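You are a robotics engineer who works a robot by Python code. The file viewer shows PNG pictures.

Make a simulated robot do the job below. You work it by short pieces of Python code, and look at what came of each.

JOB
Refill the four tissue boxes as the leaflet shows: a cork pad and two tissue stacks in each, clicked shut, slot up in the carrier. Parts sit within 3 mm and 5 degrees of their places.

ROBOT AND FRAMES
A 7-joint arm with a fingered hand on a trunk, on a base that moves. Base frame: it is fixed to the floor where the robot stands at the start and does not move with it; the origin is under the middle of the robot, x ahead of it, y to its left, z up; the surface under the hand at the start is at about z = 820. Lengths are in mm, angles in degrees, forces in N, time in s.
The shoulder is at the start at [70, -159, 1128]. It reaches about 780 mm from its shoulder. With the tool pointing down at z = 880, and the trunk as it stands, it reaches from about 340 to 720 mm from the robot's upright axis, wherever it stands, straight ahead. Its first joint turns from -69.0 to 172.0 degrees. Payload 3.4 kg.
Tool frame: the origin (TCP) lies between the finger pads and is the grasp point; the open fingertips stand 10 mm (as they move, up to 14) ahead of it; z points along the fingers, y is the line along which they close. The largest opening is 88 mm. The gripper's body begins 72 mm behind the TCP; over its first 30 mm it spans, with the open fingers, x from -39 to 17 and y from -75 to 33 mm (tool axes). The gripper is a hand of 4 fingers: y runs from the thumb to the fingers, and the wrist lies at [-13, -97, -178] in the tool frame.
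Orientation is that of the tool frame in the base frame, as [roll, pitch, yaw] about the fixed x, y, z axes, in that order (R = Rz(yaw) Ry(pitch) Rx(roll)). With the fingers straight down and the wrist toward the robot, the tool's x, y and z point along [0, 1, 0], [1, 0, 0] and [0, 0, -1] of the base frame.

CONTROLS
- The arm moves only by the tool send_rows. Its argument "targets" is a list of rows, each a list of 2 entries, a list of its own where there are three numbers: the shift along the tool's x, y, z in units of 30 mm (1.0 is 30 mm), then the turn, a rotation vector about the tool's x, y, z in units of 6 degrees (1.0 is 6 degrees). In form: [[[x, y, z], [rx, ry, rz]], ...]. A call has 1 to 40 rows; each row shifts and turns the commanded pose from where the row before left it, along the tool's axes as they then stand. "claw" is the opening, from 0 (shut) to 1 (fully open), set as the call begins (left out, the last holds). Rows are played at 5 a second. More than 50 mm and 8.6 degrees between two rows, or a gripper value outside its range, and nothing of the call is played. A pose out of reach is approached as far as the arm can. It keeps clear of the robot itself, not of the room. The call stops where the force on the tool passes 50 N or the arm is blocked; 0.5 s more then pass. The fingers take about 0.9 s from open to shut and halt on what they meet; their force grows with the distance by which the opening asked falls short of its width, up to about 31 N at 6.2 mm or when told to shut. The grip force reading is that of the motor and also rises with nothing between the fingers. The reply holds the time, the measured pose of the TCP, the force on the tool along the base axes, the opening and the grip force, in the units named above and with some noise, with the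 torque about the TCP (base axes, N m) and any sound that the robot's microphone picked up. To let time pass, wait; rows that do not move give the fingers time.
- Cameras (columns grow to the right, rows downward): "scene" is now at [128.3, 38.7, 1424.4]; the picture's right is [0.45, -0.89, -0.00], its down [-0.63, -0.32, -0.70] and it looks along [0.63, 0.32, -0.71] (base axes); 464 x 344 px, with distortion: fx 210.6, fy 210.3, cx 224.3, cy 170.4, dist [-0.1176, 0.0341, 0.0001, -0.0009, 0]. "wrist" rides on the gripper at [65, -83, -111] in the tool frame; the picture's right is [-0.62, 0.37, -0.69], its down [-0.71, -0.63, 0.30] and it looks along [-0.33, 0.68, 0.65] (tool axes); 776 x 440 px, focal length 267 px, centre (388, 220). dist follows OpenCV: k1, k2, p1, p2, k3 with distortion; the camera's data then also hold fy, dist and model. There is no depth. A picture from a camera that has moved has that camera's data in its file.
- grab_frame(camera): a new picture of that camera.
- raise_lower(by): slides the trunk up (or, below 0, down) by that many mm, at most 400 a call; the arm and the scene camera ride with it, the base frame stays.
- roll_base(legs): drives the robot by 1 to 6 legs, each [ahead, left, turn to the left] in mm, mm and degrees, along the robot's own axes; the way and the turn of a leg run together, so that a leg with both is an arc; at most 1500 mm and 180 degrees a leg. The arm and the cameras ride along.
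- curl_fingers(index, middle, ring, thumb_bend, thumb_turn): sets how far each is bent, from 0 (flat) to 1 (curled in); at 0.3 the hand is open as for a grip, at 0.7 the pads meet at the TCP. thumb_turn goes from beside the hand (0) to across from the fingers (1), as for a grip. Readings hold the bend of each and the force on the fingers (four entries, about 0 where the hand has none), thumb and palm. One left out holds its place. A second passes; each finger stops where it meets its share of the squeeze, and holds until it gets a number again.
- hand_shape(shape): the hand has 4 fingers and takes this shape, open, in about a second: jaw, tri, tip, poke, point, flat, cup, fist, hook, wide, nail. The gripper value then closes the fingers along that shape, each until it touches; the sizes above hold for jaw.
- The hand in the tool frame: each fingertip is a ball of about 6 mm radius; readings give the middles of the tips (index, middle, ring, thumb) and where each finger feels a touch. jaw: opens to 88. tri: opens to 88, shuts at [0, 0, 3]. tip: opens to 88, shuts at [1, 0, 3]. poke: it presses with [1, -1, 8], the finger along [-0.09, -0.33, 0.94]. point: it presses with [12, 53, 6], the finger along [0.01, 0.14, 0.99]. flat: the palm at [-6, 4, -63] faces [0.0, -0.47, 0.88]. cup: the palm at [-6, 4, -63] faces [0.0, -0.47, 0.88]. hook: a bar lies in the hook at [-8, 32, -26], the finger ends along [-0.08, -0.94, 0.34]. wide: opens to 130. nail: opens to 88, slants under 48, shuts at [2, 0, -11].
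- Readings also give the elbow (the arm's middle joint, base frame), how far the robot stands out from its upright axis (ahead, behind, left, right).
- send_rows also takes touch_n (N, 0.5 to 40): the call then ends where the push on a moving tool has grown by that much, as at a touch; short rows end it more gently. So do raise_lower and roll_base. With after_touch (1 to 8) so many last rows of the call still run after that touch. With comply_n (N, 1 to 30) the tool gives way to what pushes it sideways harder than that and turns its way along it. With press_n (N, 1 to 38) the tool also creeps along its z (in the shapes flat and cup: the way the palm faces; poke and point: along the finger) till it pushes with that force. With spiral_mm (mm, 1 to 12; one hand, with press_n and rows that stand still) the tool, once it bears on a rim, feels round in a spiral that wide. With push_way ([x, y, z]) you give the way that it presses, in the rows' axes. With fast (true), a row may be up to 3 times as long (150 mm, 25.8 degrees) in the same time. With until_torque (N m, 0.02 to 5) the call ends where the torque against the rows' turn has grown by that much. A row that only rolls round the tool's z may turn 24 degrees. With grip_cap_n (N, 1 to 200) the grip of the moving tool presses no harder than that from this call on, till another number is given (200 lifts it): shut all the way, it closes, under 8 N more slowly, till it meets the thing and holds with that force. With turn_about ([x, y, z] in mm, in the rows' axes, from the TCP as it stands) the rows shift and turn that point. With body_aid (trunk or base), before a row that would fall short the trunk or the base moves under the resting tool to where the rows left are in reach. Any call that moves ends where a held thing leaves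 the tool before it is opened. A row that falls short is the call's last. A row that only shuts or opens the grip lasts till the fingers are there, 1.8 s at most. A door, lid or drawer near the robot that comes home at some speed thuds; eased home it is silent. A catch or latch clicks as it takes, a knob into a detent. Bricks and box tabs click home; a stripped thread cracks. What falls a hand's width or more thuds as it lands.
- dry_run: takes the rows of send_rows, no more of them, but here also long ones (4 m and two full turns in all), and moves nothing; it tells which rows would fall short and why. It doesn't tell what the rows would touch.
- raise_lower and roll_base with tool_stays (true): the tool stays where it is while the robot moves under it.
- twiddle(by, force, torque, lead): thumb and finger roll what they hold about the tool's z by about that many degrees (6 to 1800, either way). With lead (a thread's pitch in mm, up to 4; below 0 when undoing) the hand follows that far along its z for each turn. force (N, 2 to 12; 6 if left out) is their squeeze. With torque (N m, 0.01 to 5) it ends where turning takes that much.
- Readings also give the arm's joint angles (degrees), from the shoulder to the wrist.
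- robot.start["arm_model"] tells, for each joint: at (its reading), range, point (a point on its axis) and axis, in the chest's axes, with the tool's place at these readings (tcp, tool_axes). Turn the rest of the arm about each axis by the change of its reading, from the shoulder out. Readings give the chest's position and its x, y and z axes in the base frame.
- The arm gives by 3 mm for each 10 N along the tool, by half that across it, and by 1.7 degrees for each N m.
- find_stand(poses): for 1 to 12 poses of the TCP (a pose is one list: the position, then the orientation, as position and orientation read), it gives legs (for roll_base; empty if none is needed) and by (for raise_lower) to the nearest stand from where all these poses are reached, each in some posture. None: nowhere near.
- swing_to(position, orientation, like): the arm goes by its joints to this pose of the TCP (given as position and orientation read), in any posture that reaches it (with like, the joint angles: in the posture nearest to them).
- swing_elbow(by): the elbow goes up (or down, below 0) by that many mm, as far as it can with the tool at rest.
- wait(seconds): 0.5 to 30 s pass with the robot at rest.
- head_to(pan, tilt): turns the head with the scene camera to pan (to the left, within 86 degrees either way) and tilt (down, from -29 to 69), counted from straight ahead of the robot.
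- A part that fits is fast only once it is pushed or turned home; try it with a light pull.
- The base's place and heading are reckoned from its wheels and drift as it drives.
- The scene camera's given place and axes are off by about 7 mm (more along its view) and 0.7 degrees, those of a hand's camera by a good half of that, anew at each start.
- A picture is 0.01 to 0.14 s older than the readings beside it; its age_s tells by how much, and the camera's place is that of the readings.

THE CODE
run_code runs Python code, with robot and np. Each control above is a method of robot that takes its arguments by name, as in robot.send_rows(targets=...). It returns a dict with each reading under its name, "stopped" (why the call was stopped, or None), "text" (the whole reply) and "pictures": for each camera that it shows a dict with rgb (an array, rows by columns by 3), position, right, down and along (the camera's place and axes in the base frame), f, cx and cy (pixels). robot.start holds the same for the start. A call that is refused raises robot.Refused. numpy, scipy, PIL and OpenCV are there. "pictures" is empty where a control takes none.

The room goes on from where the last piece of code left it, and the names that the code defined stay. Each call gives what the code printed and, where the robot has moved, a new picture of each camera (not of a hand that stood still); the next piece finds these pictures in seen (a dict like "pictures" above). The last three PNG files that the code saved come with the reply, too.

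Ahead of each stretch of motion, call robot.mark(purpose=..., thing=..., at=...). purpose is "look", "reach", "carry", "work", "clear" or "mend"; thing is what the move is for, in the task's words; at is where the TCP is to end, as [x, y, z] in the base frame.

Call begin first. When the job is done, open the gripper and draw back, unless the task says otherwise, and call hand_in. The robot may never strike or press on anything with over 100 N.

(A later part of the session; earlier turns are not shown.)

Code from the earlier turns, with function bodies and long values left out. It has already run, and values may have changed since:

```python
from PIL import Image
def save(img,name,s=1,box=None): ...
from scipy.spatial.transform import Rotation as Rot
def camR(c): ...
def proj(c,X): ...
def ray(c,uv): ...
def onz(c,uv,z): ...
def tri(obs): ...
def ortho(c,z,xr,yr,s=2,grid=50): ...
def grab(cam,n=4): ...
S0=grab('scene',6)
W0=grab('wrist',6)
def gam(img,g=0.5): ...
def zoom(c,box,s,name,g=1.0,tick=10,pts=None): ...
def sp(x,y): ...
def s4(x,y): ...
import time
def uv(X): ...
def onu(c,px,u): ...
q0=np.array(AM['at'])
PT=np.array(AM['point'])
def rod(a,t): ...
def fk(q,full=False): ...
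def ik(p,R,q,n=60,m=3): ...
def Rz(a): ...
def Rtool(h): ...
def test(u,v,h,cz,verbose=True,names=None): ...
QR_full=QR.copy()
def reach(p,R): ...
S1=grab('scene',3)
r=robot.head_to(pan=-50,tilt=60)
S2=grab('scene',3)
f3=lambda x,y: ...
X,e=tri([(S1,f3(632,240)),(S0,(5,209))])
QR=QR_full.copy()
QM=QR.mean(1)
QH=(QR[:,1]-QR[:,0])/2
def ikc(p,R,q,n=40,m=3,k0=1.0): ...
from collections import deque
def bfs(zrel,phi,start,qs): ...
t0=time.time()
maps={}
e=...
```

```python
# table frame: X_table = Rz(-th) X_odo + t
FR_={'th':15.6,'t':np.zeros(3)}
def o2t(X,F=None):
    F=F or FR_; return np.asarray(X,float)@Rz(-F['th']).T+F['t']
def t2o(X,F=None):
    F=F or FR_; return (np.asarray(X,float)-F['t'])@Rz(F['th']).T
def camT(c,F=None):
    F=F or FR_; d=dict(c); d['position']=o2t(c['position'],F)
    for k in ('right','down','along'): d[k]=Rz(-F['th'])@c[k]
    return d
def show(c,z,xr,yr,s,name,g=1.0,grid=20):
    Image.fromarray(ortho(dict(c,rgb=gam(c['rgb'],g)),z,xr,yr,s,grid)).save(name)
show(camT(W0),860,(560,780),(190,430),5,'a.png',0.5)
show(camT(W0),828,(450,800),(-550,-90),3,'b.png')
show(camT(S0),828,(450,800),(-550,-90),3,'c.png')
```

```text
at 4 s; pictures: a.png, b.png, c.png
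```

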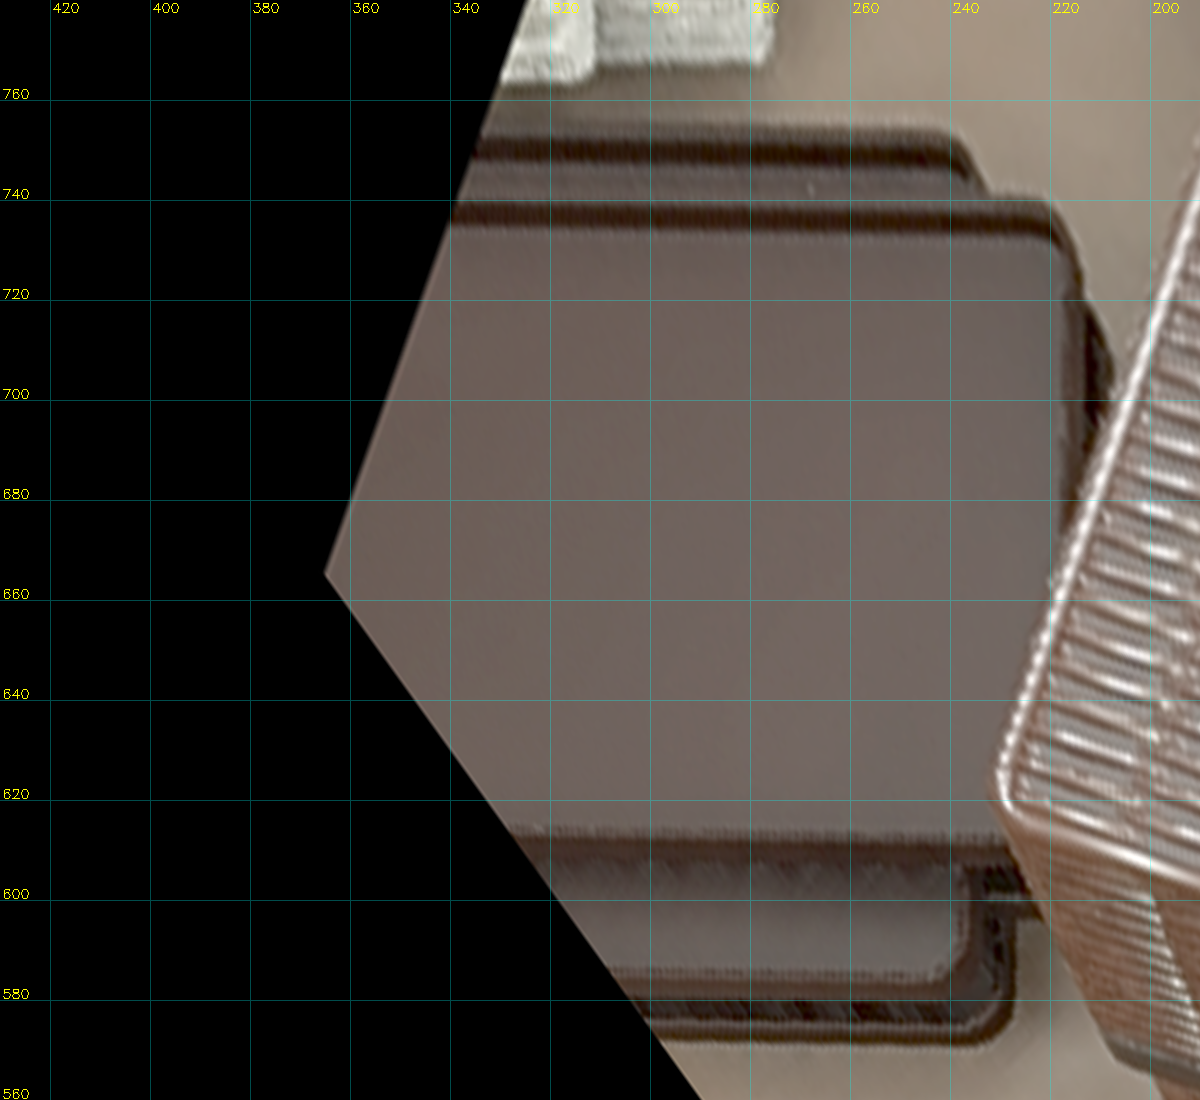

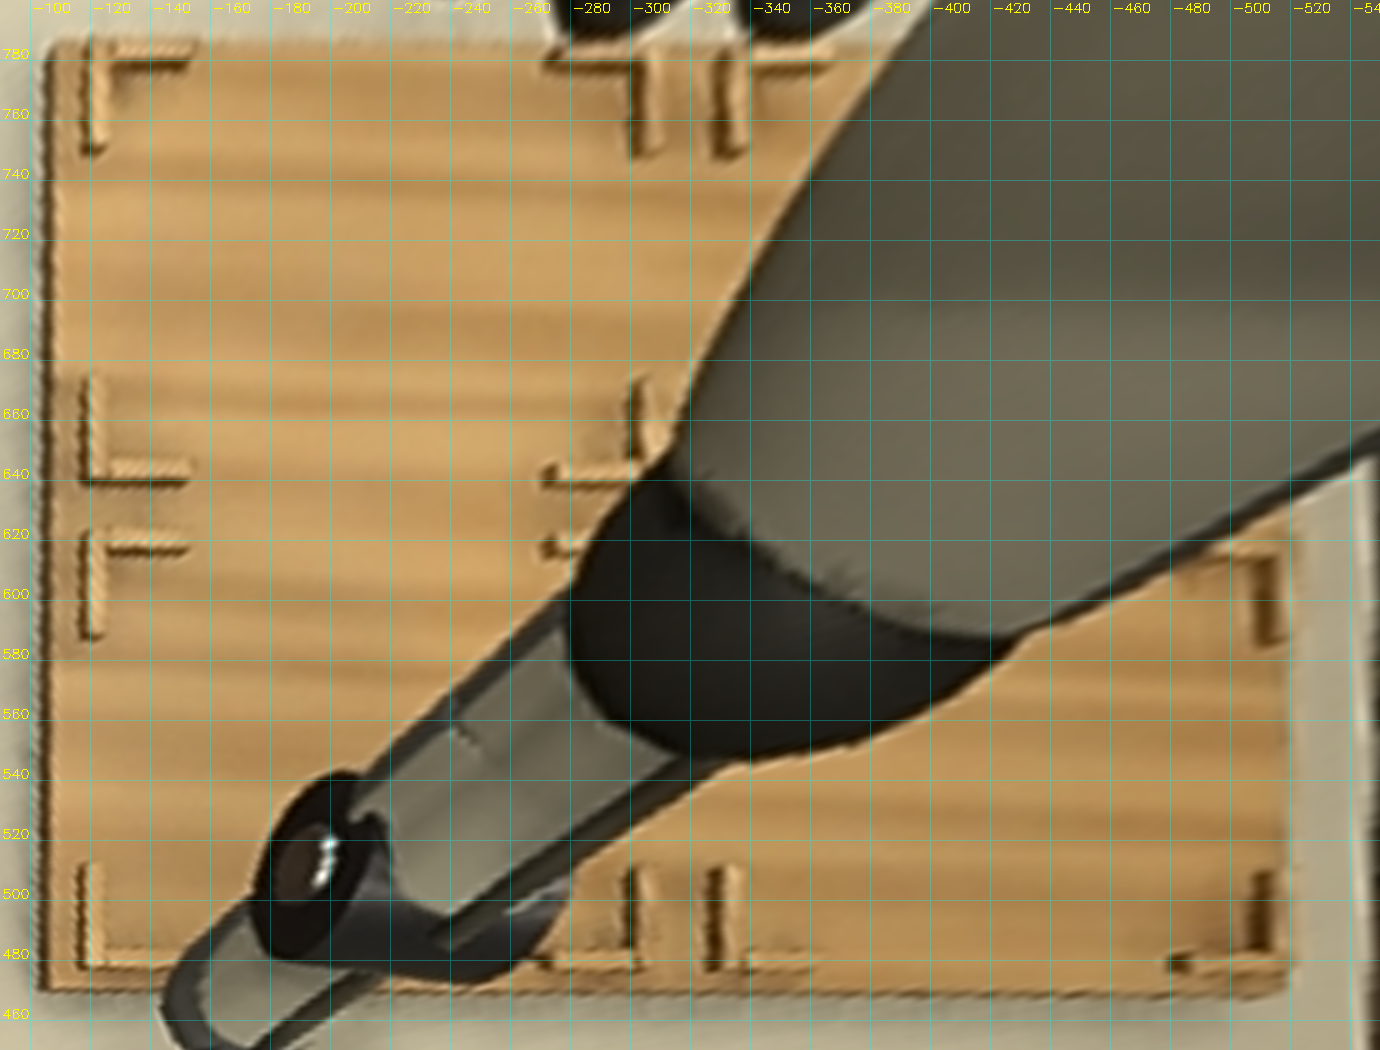

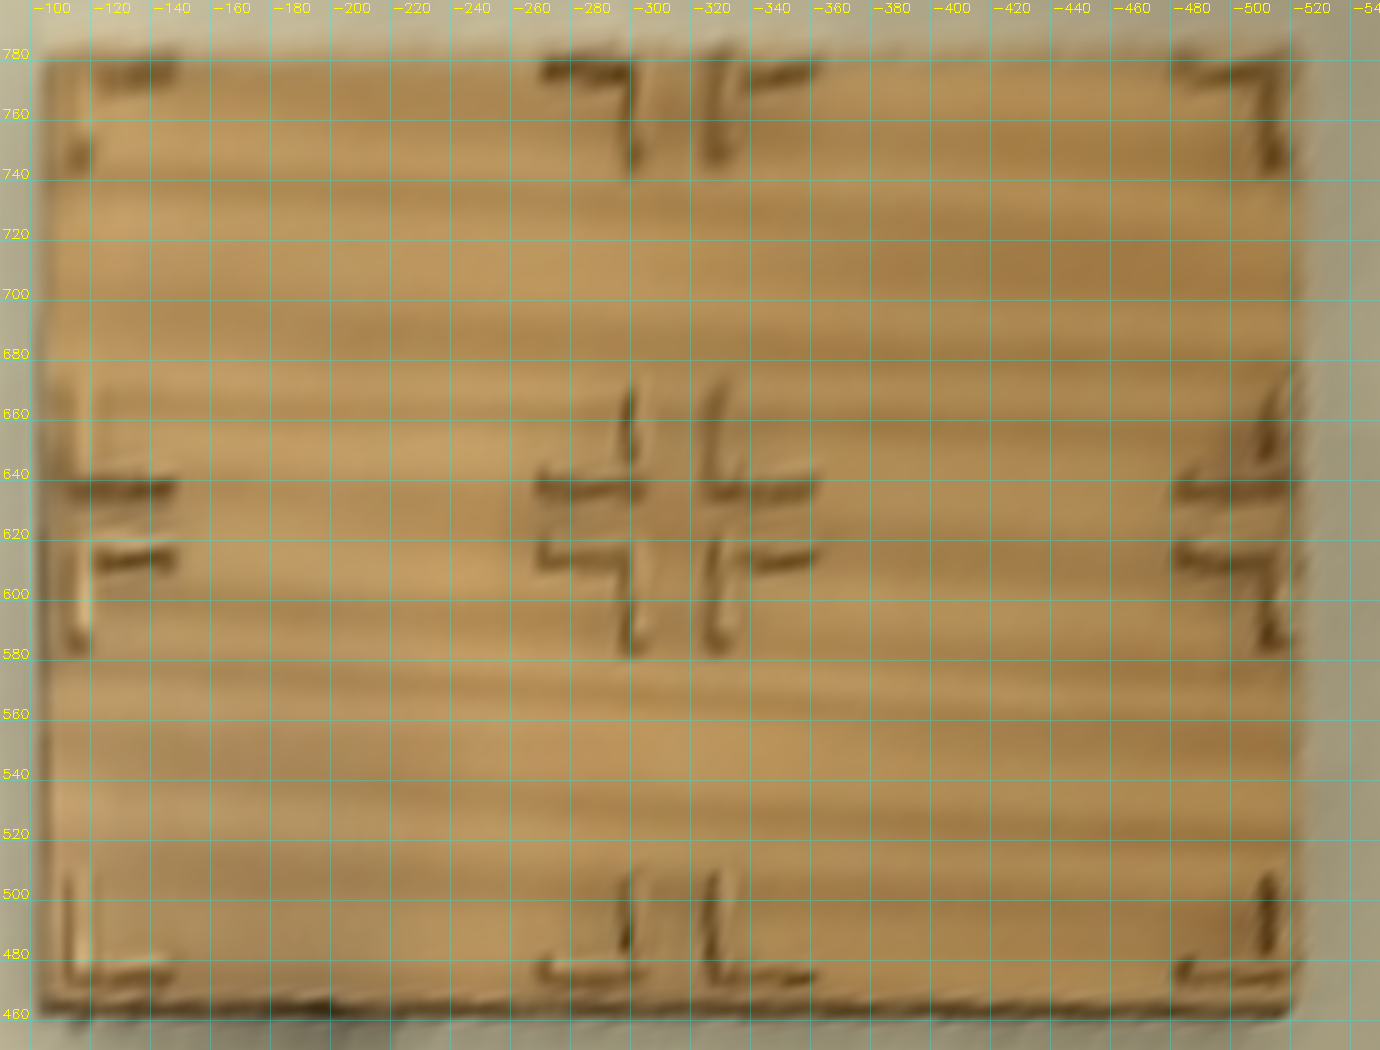

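```python
from scipy.spatial.transform import Slerp
ST={'r':r}
def Rof(o): return Rot.from_euler('xyz',o,degrees=True).as_matrix()
def cur(): 
    r=ST['r']; return np.array(r['position'],float),Rof(r['orientation'])
def rows_of(p,R,seq):
    rows=[]
    for p2,R2 in seq:
        rows.append([list(map(float,R.T@(p2-p)/30)),list(map(float,np.degrees(Rot.from_matrix(R.T@R2).as_rotvec())/6))]);p,R=p2,R2
    return rows
def path(wps,step=44,astep=7.8,blend=60,ease=True,end_step=None):
    # wps: list of (p,R), first is the start; corners are rounded
    Pp=np.array([w[0] for w in wps],float);n=len(wps)
    Rs=Rot.from_matrix([w[1] for w in wps]);sl=Slerp(np.arange(n),Rs)
    L=np.linalg.norm(np.diff(Pp,axis=0),axis=1)
    lin=lambda t: np.array([np.interp(t,np.arange(n),Pp[:,k]) for k in range(3)]).T
    ts=np.linspace(0,n-1,200*(n-1)+1);Q=lin(ts)
    for i in range(1,n-1):
        if min(L[i-1],L[i])<1e-6: continue
        b=blend[i-1] if isinstance(blend,(list,tuple)) else blend
        a0=min(0.5,b/L[i-1]);a1=min(0.5,b/L[i])
        m=(ts>i-a0)&(ts<i+a1)
        s=np.where(ts[m]<i,0.5*(ts[m]-(i-a0))/max(a0,1e-9),0.5+0.5*(ts[m]-i)/max(a1,1e-9))[:,None]
        Q[m]=(1-s)**2*lin(np.array([i-a0]))+2*s*(1-s)*Pp[i]+s**2*lin(np.array([i+a1]))
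    RR=sl(ts)
    dl=np.linalg.norm(np.diff(Q,axis=0),axis=1);da=np.degrees((RR[:-1].inv()*RR[1:]).magnitude())
    c=np.r_[0,np.cumsum(np.maximum(dl/step,da/astep)+1e-9)];T=c[-1]
    if ease and T>1.2:
        N=int(np.ceil(T+1.2)); w=np.ones(N); w[0]=0.5; w[-1]=0.35
        if N>=4: w[-2]=0.75
        while T/w.sum()>1.0: w=np.insert(w,1,1.0)
    else: w=np.ones(max(1,int(np.ceil(T))))
    cs=np.cumsum(w)/w.sum()*T
    tt=np.clip(np.interp(cs,c,ts),0,n-1)
    return [(np.array([np.interp(t,ts,Q[:,k]) for k in range(3)]),sl(t).as_matrix()) for t in tt]
def tp(u,v,z,yaw): return (np.array([u,v,z],float),Rtool(yaw))
def dry_stand(u0,v0,h,cz,wl,step=90,astep=15):
    # wl: table-frame waypoints; tested as seen from a stand (u0,v0,h) with the chest at cz
    p,R=cur();r=ST['r'];x,y,hd=r['robot x, y, heading'];c=np.array(r['chest position'])
    w=[(p,R)]+[(Rz(hd)@Rz(-h)@(a-np.array([u0,v0,cz]))+c,Rz(hd-h)@b) for a,b in wl]
    seq=path(w,step,astep,ease=False)
    d=robot.dry_run(targets=rows_of(p,R,seq))
    return len(seq),d
CELL={'NL':(547,-211),'NR':(547,-418),'FL':(709,-211),'FR':(709,-418)}
for h,u0,v0 in ((45,150,80),):
  for k,(a,b) in CELL.items():
    n,d=dry_stand(u0,v0,h,1100,[tp(676,298,1000,0),tp(676,298,840,0),tp(676,298,1010,0),tp(700,0,1010,0),tp(a,b,950,0),tp(a,b,825,0)])
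    print(h,k,n,d['text'])
print(d.keys())
```

```text
45 NL 15 would fall short: row 13, 14, 15 (row 13: joint 2 at its end (1 is at the shoulder); short by 45.0 mm and 0.0 degrees; another posture of the arm reaches the last pose; with body_aid the robot looks for a place from which the rows are in reach)
fingertips at the last pose, as now bent (base frame): [[116.0, -519.0, 852.0], [107.0, -530.0, 851.0], [97.0, -540.0, 854.0], [43.0, -453.0, 853.0]]
45 NR 17 would fall short: row 14, 15, 16, 17 (row 14: joint 2, 7 at its end (1 is at the shoulder); short by 77.0 mm and 0.0 degrees; another posture of the arm reaches the last pose; with body_aid the robot looks for a place from which the rows are in reach)
fingertips at the last pose, as now bent (base frame): [[-30.0, -666.0, 853.0], [-39.0, -677.0, 852.0], [-49.0, -687.0, 855.0], [-104.0, -600.0, 854.0]]
45 FL 14 every row is in reach
fingertips at the last pose, as now bent (base frame): [[231.0, -633.0, 853.0], [222.0, -644.0, 852.0], [212.0, -654.0, 855.0], [157.0, -567.0, 854.0]]
45 FR 17 would fall short: row 14, 15, 16, 17 (row 14: joint 7 at its end (1 is at the shoulder); short by 21.0 mm and 1.0 degrees; another posture of the arm reaches the last pose; with body_aid the robot looks for a place from which the rows are in reach)
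fingertips at the last pose, as now bent (base frame): [[85.0, -780.0, 853.0], [76.0, -791.0, 852.0], [66.0, -801.0, 855.0], [11.0, -714.0, 854.0]]
dict_keys(['stopped', 'text', 'would fall short', 'fingertips at the last pose, as now bent (base frame)', 'pictures'])
at 4 s; pictures: scene, wrist
```

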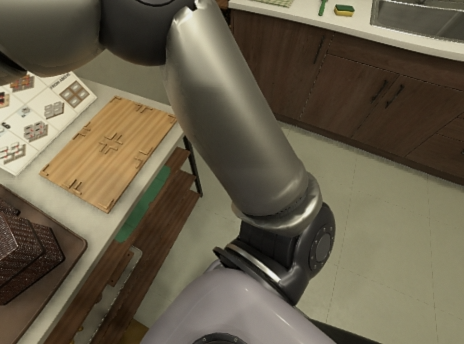

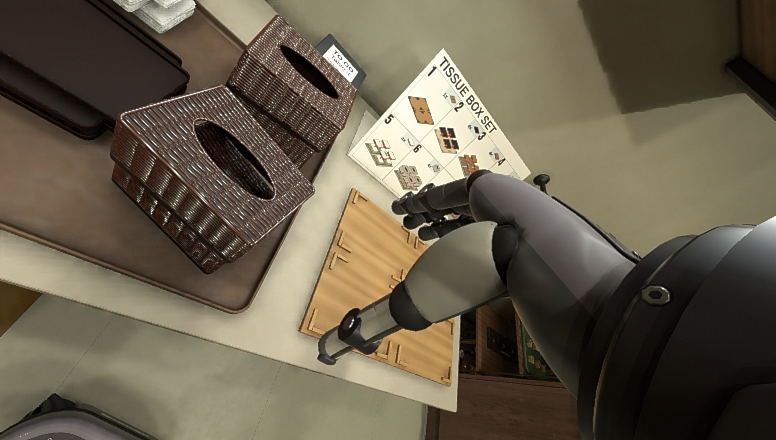

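```python
def short(d): return d['text'].split('\n')[0][:170]
for h,u0,v0,cz in ((0,130,-130,1127),(10,130,-60,1127),(0,130,-40,1127),(15,140,-100,1127),(0,150,-100,1200)):
  for k,(a,b) in CELL.items():
    n,d=dry_stand(u0,v0,h,cz,[tp(620,-150,1020,0),tp(a,b,1000,0),tp(a,b,815,0)])
    print((h,u0,v0,cz),k,short(d))
print()
for h,u0,v0,cz in ((40,140,90,1127),(55,145,90,1127),(70,150,100,1127)):
  for k,(a,b,yaw) in {'b0':(676,298,0),'b-90':(676,298,-90),'c0':(520,500,0),'c90':(520,500,90),'t1_0':(715,545,0),'t1_90':(715,545,90)}.items():
    n,d=dry_stand(u0,v0,h,cz,[tp(a,b,1020,yaw),tp(a,b,815,yaw)])
    print((h,u0,v0,cz),k,short(d))
```

```text
(0, 130, -130, 1127) NL every row is in reach
(0, 130, -130, 1127) NR every row is in reach
(0, 130, -130, 1127) FL every row is in reach
(0, 130, -130, 1127) FR every row is in reach
(10, 130, -60, 1127) NL would fall short: row 6 (row 6: joint 4 at its end (1 is at the shoulder); short by 53.0 mm and 0.0 degrees; another posture of the arm reaches the last pose; with body_a
(10, 130, -60, 1127) NR every row is in reach
(10, 130, -60, 1127) FL every row is in reach
(10, 130, -60, 1127) FR every row is in reach
(0, 130, -40, 1127) NL every row is in reach
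(0, 130, -40, 1127) NR every row is in reach
(0, 130, -40, 1127) FL every row is in reach
(0, 130, -40, 1127) FR every row is in reach
(15, 140, -100, 1127) NL would fall short: row 5, 6, 7 (row 5: joint 4 at its end (1 is at the shoulder); short by 25.0 mm and 0.0 degrees; another posture of the arm reaches the last pose; with 
(15, 140, -100, 1127) NR every row is in reach
(15, 140, -100, 1127) FL every row is in reach
(15, 140, -100, 1127) FR every row is in reach
(0, 150, -100, 1200) NL every row is in reach
(0, 150, -100, 1200) NR every row is in reach
(0, 150, -100, 1200) FL every row is in reach
(0, 150, -100, 1200) FR every row is in reach

(40, 140, 90, 1127) b0 every row is in reach
(40, 140, 90, 1127) b-90 every row is in reach
(40, 140, 90, 1127) c0 every row is in reach
(40, 140, 90, 1127) c90 every row is in reach
(40, 140, 90, 1127) t1_0 would fall short: row 4, 5, 6, 7 (row 4: the arm is stretched; short by 11.0 mm and 1.0 degrees; no clear posture reaches the last pose from here; it does with the base 1
(40, 140, 90, 1127) t1_90 would fall short: row 4, 5, 6, 7 (row 4: joint 7 at its end (1 is at the shoulder); short by 63.0 mm and 9.0 degrees; no clear posture reaches the last pose from here; it
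(55, 145, 90, 1127) b0 every row is in reach
(55, 145, 90, 1127) b-90 every row is in reach
(55, 145, 90, 1127) c0 every row is in reach
(55, 145, 90, 1127) c90 every row is in reach
(55, 145, 90, 1127) t1_0 would fall short: row 8 (row 8: the arm is stretched; short by 19.0 mm and 0.0 degrees; the last pose is in reach with the trunk moved by -50.0 mm; with body_aid the robo
(55, 145, 90, 1127) t1_90 would fall short: row 5, 6, 7, 8 (row 5: joint 7 at its end (1 is at the shoulder); short by 58.0 mm and 5.0 degrees; the last pose is in reach with the trunk moved by -5
(70, 150, 100, 1127) b0 every row is in reach
(70, 150, 100, 1127) b-90 every row is in reach
(70, 150, 100, 1127) c0 every row is in reach
(70, 150, 100, 1127) c90 every row is in reach
(70, 150, 100, 1127) t1_0 every row is in reach
(70, 150, 100, 1127) t1_90 would fall short: row 6, 7, 8, 9 (row 6: joint 7 at its end (1 is at the shoulder); short by 51.0 mm and 3.0 degrees; another posture of the arm reaches the last pose; wi
at 4 s; pictures: scene, wrist
```

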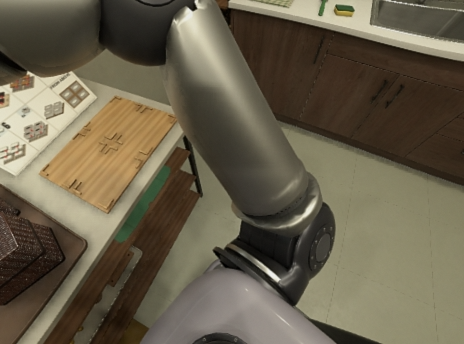

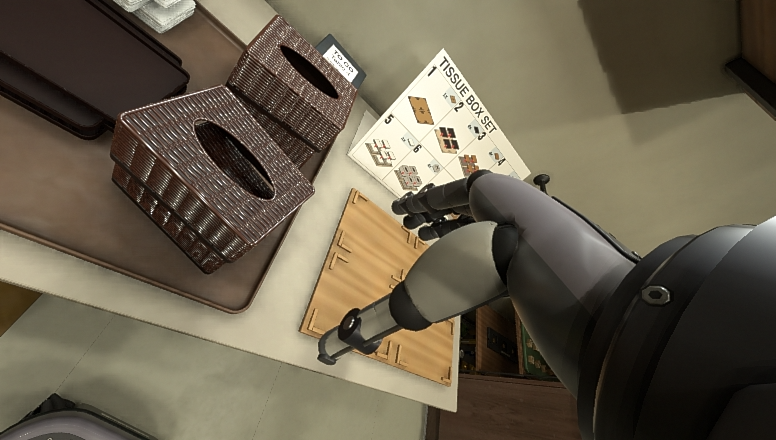

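```python
LOG=[]
def upd(r):
    if 'position' in r: ST['r']=r; LOG.append({k:v for k,v in r.items() if k not in('pictures',)})
    return r
def curT():
    p,R=cur(); return o2t(p),Rz(-FR_['th'])@R
def yawT(R): return np.degrees(np.arctan2(R[1,1],R[0,1]))
def brief(r=None,fing=False):
    r=r or ST['r'];p=o2t(r['position']);R=Rz(-FR_['th'])@Rof(r['orientation'])
    print('t',r['time'],'TCP',p,'yaw %.1f'%yawT(R),'tilt',np.degrees(R[:2,2]),'F',r['wrist_force'],'T',r['ft_torque'],'gap',r['finger_gap'],'grip',r['finger_force'],'stop',r['stopped'])
    if fing: print('  bend',r['bend'],'ff',r['finger forces'],'tips',r['fingertips'])
    ex=[l for l in r['text'].split('\n') if l.split(':')[0] not in ('time','position','orientation','wrist_force','ft_torque','finger_gap','finger_force','shape','bend','finger forces','fingertips','joint angles','elbow','trunk travel left (down, up)','robot x, y, heading','stands out','chest position','chest axes','head pan, tilt')]
    if ex: print('  ',ex)
def mark(purpose,thing,pT): robot.mark(purpose=purpose,thing=thing,at=[round(float(a),1) for a in t2o(pT)])
def move(wl,step=44,astep=7.8,blend=60,ease=True,check=True,pre=None,hold=0,quiet=False,**kw):
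    p,R=curT(); seq=path([(p,R)]+list(wl),step,astep,blend,ease)
    rows=rows_of(p,R,seq)+[[[0,0,0],[0,0,0]]]*hold
    if pre: rows=[[[0,0,0],[0,0,0]]]*pre+rows
    if check:
        d=robot.dry_run(targets=rows[:40])
        if 'every row' not in d['text']: raise RuntimeError('dry run: '+d['text'])
    r=upd(robot.send_rows(targets=rows,**kw))
    if not quiet: brief(r)
    return r
def baseT():
    x,y,h=ST['r']['robot x, y, heading'];p=o2t([x,y,0]);return np.array([p[0],p[1],h-FR_['th']])
def leg_to(a,b):
    d=Rz(-a[2])@np.array([b[0]-a[0],b[1]-a[1],0]);th=np.radians(b[2]-a[2])
    if abs(th)<1e-6: return [d[0],d[1],0.]
    V=np.array([[np.sin(th),-(1-np.cos(th))],[1-np.cos(th),np.sin(th)]])/th
    w=np.linalg.solve(V,d[:2]);return [float(w[0]),float(w[1]),float(b[2]-a[2])]
def leg_poses(a,leg,n=30):
    out=[]
    for s in np.linspace(1e-4,1,n):
        th=np.radians(leg[2]*s)+1e-9
        V=np.array([[np.sin(th),-(1-np.cos(th))],[1-np.cos(th),np.sin(th)]])/th
        d=Rz(a[2])[:2,:2]@V@(np.array(leg[:2])*s);out.append((a[0]+d[0],a[1]+d[1],a[2]+leg[2]*s))
    return out
FOOT=np.array([(sx*a,sy*b) for sx in(1,-1) for sy in(1,-1) for a,b in((228,130),(218,195),(140,222))],float)
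FOOT=np.array([FOOT[i]*(1-t)+FOOT[j]*t for i in range(12) for j in range(12) for t in np.linspace(0,1,7)])
def clear(poses):
    cu=cb=1e9
    for u,v,h in poses:
        Q=FOOT@Rz(h)[:2,:2].T+[u,v]
        cu=min(cu,448-Q[:,0].max())
        dx=np.maximum(Q[:,0]-248,0);dy=405-Q[:,1]
        cb=min(cb,np.where(dx>0,np.hypot(dx,np.maximum(dy,0)),dy).min())
    return round(cu),round(cb)
def rel_to_stand(stand,wp):
    # where the table pose wp, as held at the given stand, lies from the present stand
    a=baseT();Rr=Rz(a[2]-stand[2])
    return (Rr@(wp[0]-np.array([stand[0],stand[1],0]))+np.array([a[0],a[1],0]),Rr@wp[1])
P1=(130,80,45);Q1=(130,-60,0)
print(baseT(),leg_to(baseT(),P1),clear(leg_poses(baseT(),leg_to(baseT(),P1))),clear(leg_poses(P1,leg_to(P1,Q1))))
w=rel_to_stand(P1,tp(660,290,1040,0));print(w[0],yawT(w[1]))
mark('reach','box base plate',w[0])
r=upd(robot.hand_shape(shape='wide'));brief(r,True)
r=upd(robot.head_to(pan=-8,tilt=52))
r=move([w])
W1=grab('wrist',4);S3=grab('scene',4)
save(W1['rgb'],'a.png',2)
```

```text
[  0.2   4.4 -15.4] [151.73838830252615, 41.833398046520806, 60.4] (26, 33) (18, 33)
[ 444.6 -352.7 1040. ] -60.399999999999984
t 5.0 TCP [ 457.7   14.7 1147.9] yaw -15.6 tilt [0.1 0.2] F [-0.2, 0.3, 0.7] T [-0.04, 0.0, -0.01] gap 124.8 grip 0.0 stop None
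  bend [0.15, 0.16, 0.13, 0.0, 1.0] ff [0.0, 0.0, 0.1, 0.0, 0.0, 0.0] tips [[4.5, 68.5, -9.3], [-8.3, 69.3, -9.7], [-23.5, 69.6, -13.0], [-0.3, -70.5, -12.0]]
t 10.0 TCP [ 444.1 -352.5 1041.3] yaw -60.3 tilt [-0.   0.2] F [0.5, -0.5, -0.2] T [-0.06, 0.03, -0.03] gap 130.2 grip 0.1 stop None
   ["joints allow a turn about the tool's z of: [120.0, -70.0]"]
wrist pos sd [0. 0. 0.]
scene pos sd [0. 0. 0.]
at 10 s; pictures: scene, wrist, a.png
```

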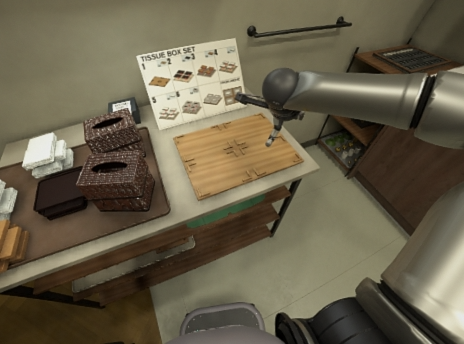

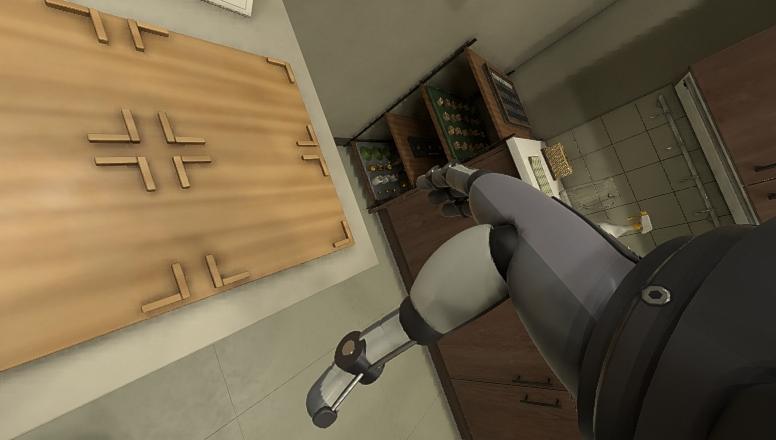

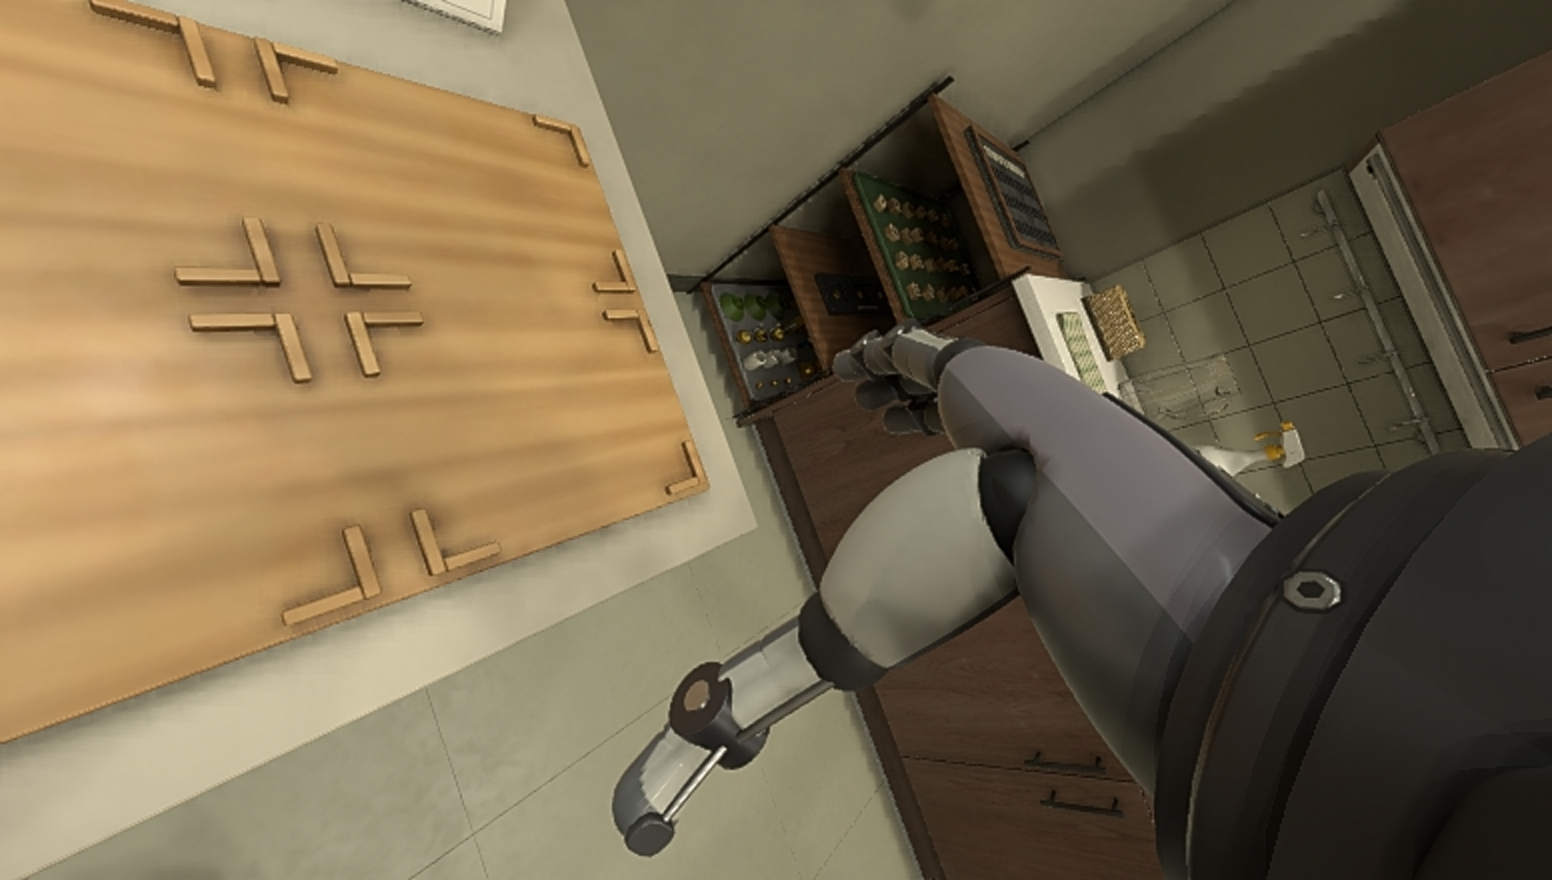

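```python
print(ST['r']['text'])
S3=grab('scene',12)
zoom(S3,(130,32,255,135),11,'a.png',1.2)
show(camT(W1),828,(450,800),(-550,-200),4,'b.png')
zoom(W1,(70,95,230,205),9,'c.png')
```

```text
time: 10.0
position: [522.5, -220.1, 1041.3]
orientation: [-179.8, -0.1, 45.3]
wrist_force: [0.5, -0.5, -0.2]
ft_torque: [-0.06, 0.03, -0.03]
finger_gap: 130.2
finger_force: 0.1
shape: wide
bend: [0.13, 0.15, 0.12, 0.0, 1.0]
finger forces: [0.0, 0.0, 0.1, 0.0, 0.0, 0.0]
fingertips: [[4.5, 69.7, -12.0], [-8.5, 71.1, -11.2], [-22.7, 71.5, -14.7], [0.0, -71.3, -13.2]]
joint angles: [143.9, 42.0, 38.4, 107.1, 85.6, 74.2, -81.9]
elbow: [216.0, -335.2, 1291.0]
joints allow a turn about the tool's z of: [120.0, -70.0]
trunk travel left (down, up): [-750.0, 90.0]
robot x, y, heading: [-1.0, 4.3, 0.2]
stands out: [586.0, 225.0, 221.0, 411.0]
chest position: [1.1, -1.3, 1127.7]
chest axes: [[1.0, 0.0, -0.0006], [0.0, 1.0, 0.0012], [0.0006, -0.0012, 1.0]]
head pan, tilt: [-8.0, 52.0]
scene pos sd [0. 0. 0.]
at 10 s; pictures: a.png, b.png, c.png
```

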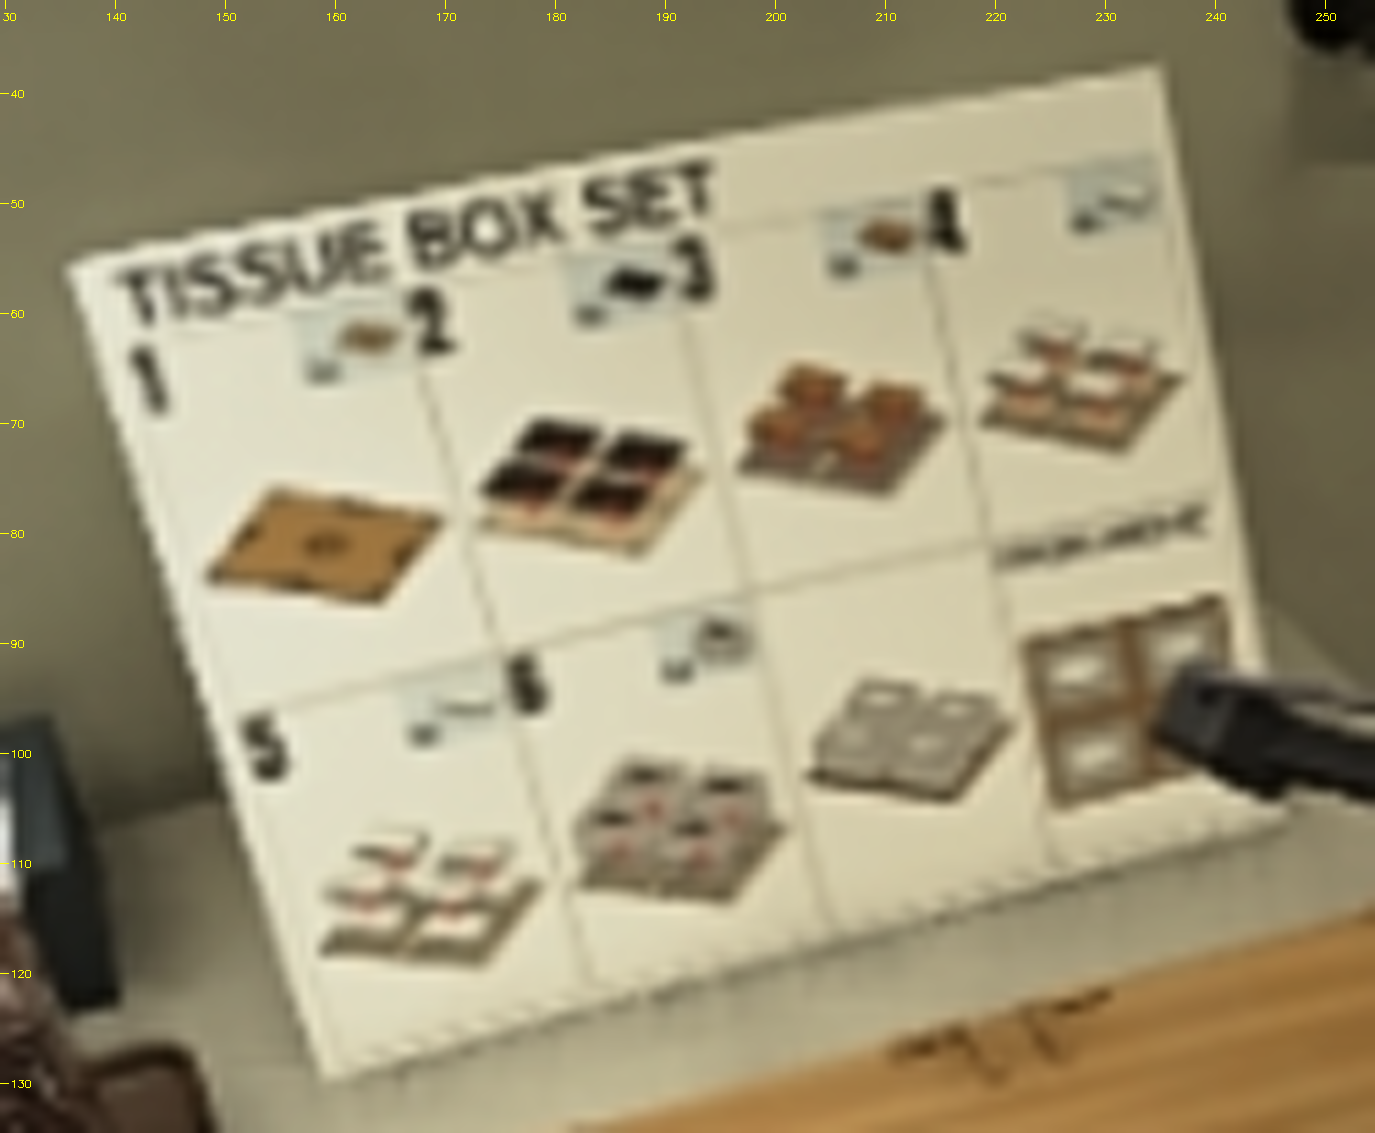

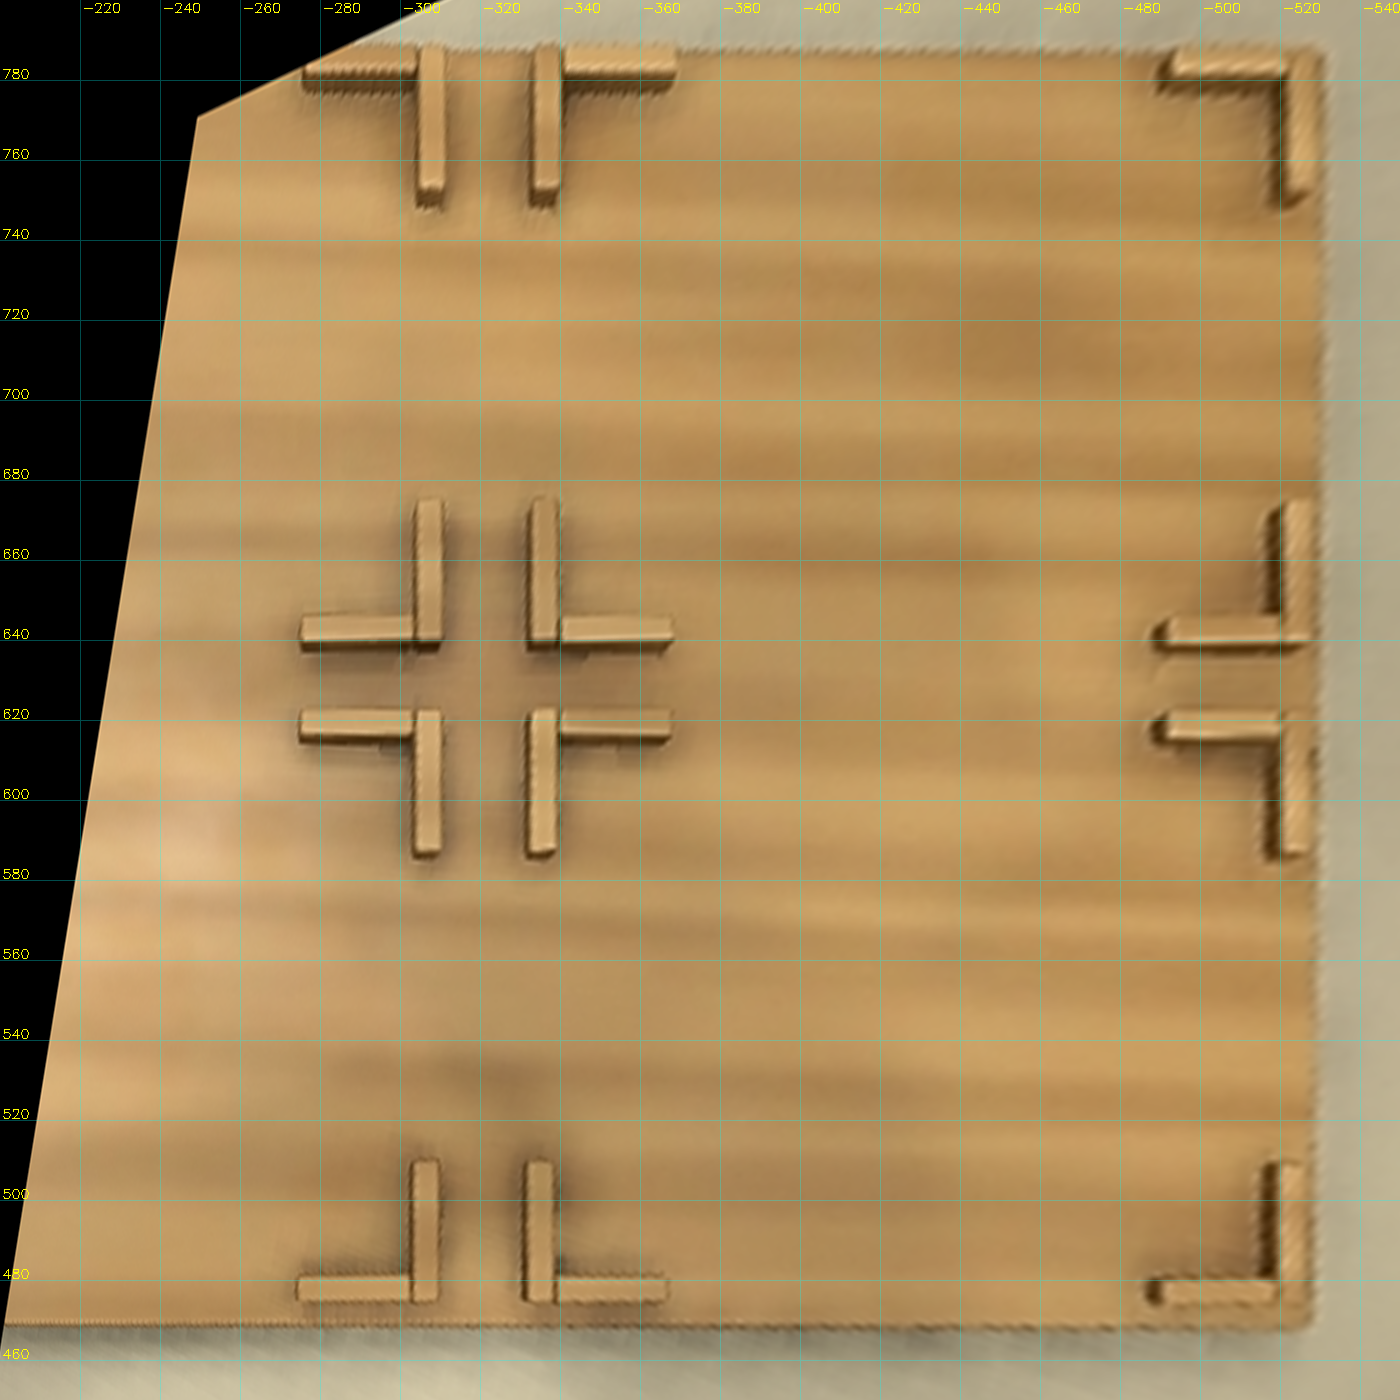

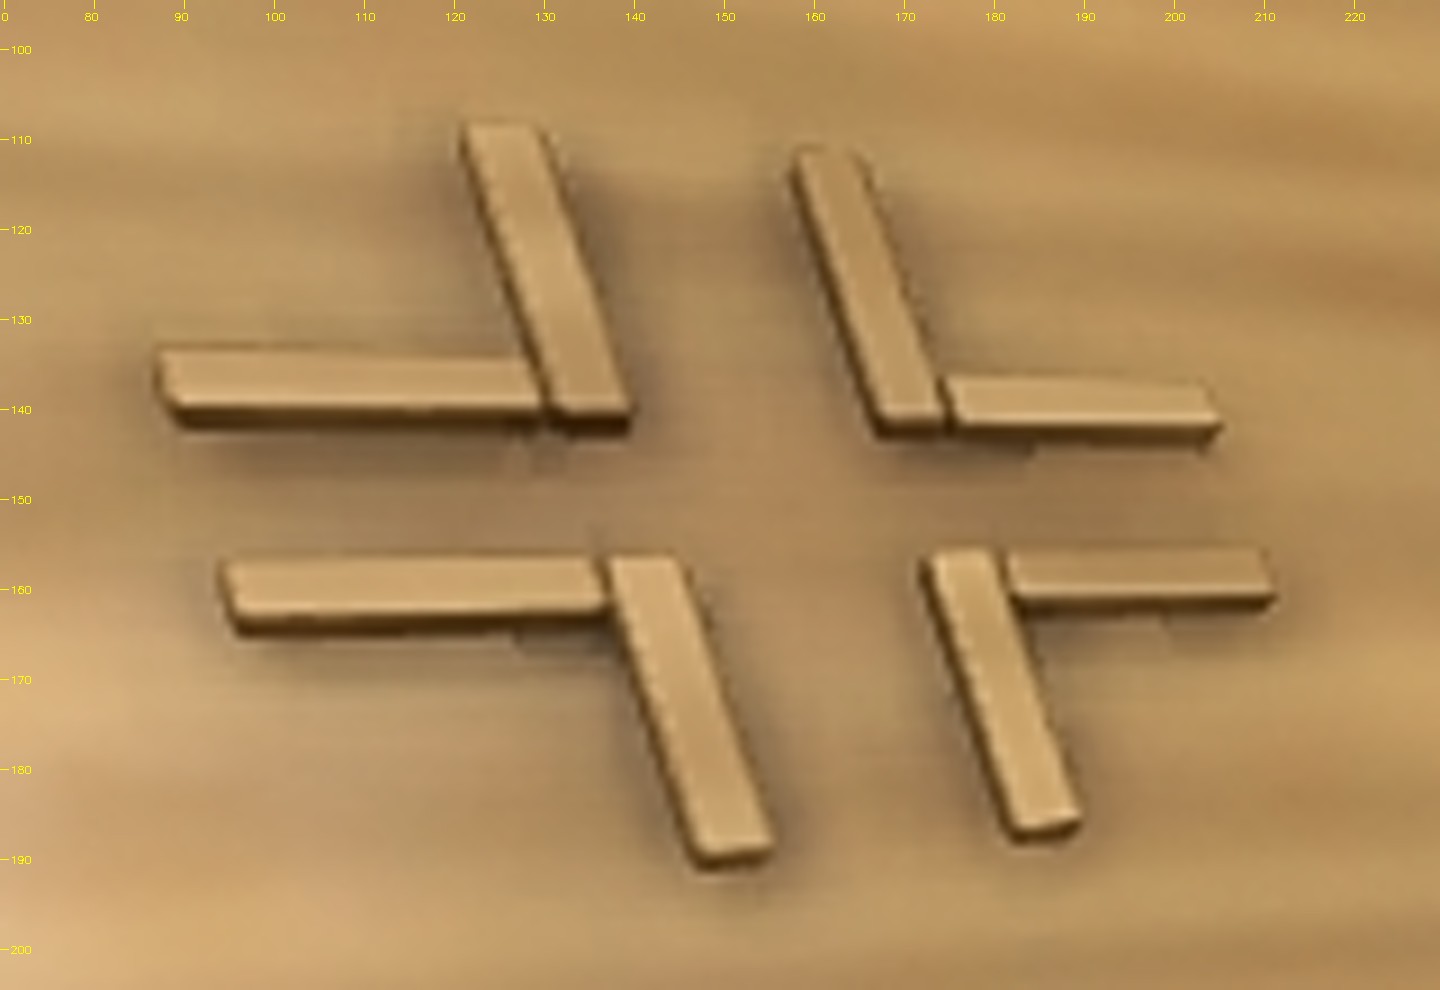

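```python
VIEWS={'W0':(W0,dict(robot.start,pictures=None),0),'W1':(W1,ST['r'],0)}
EPOCH=[0]
def drive(stand,via=None):
    a=baseT();legs=[]
    for b in (via or [])+[stand]:
        leg=leg_to(a,b);c=clear(leg_poses(a,leg))
        if min(c)<8: raise RuntimeError('clearance %s'%(c,))
        legs.append(leg);a=b
    r=upd(robot.roll_base(legs=legs));EPOCH[0]+=1
    print('base',baseT(),'stop',r['stopped']);brief(r)
    return r
mark('reach','box base plate',[660,290,1040])
r=drive(P1)
W2=grab('wrist',4);S4=grab('scene',4);VIEWS['W2']=(W2,ST['r'],EPOCH[0])
save(gam(W2['rgb'],0.7),'a.png',2)
```

```text
base [132.1  75.3  43.9] stop None
t 13.2 TCP [ 659.6  278.2 1042.3] yaw -0.8 tilt [-0.2  0.1] F [1.0, 0.0, -0.1] T [0.0, 0.0, -0.01] gap 130.2 grip 0.1 stop None
wrist pos sd [0. 0. 0.]
scene pos sd [0. 0. 0.]
at 13 s; pictures: scene, wrist, a.png
```

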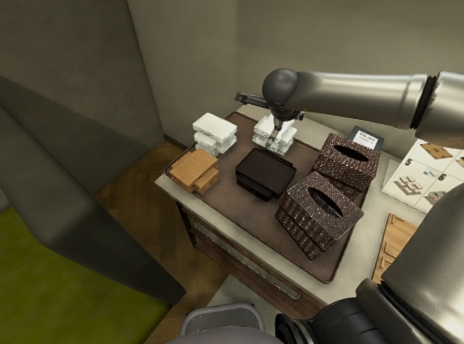

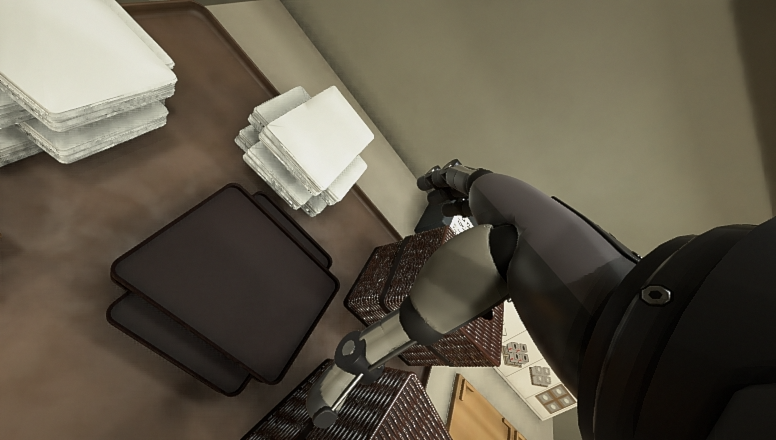

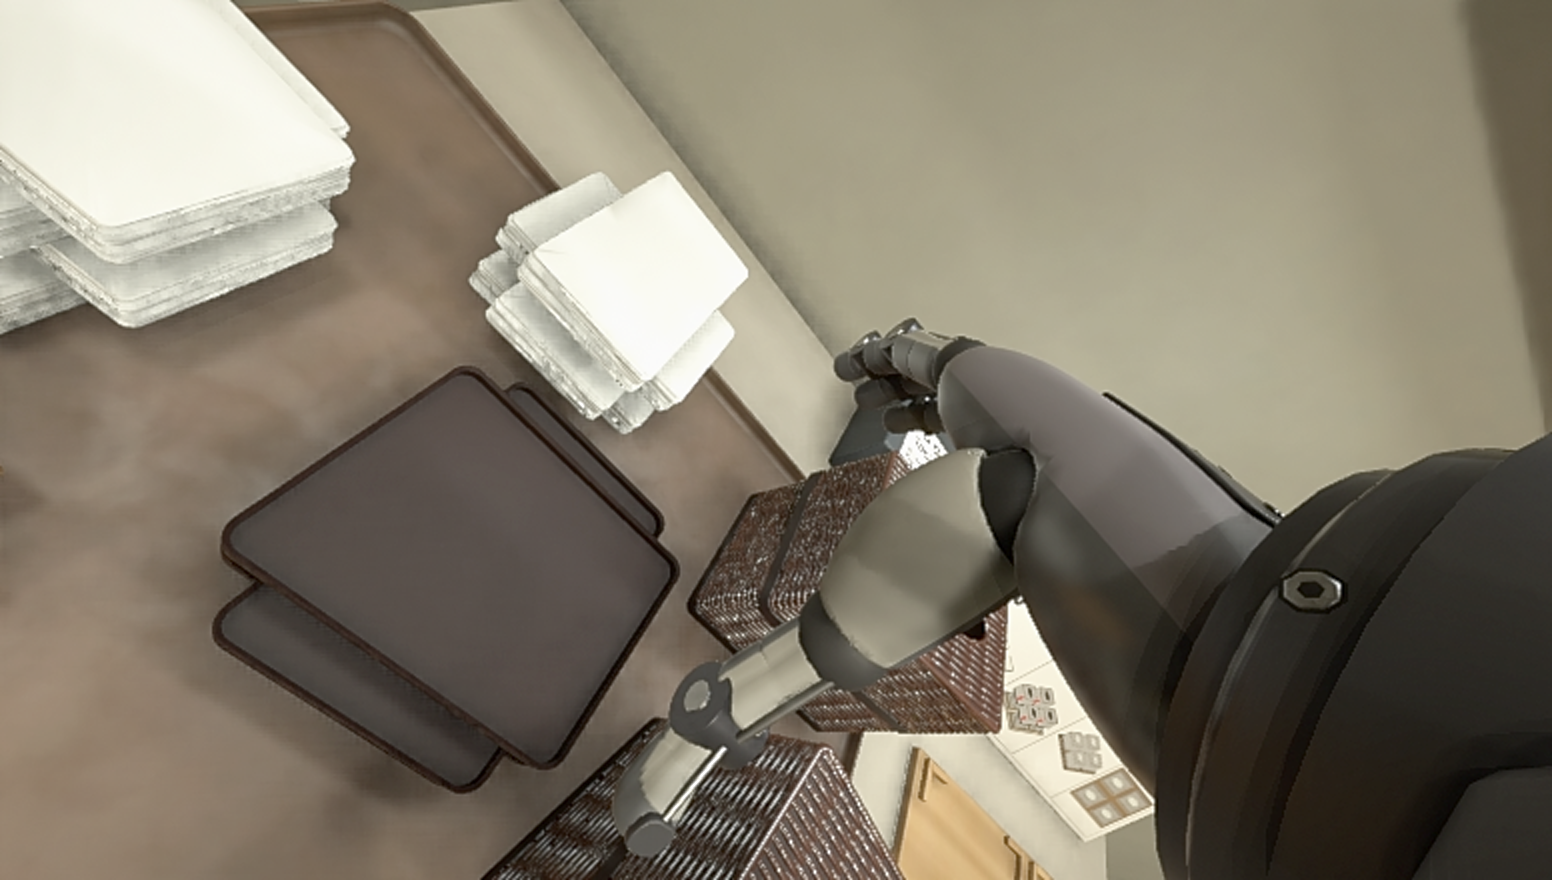

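```python
W2=grab('wrist',8)
print(camT(W2)['position'],camT(W0)['position'])
show(camT(W2),860,(560,780),(180,420),5,'a.png',0.45)
zoom(W2,(95,170,350,410),5,'b.png',0.45)
show(camT(W2),905,(600,950),(260,640),3,'c.png',1.5)
```

```text
wrist pos sd [0. 0. 0.]
[ 578.6  343.5 1152.3] [ 395.3   99.  1257.7]
at 13 s; pictures: a.png, b.png, c.png
```

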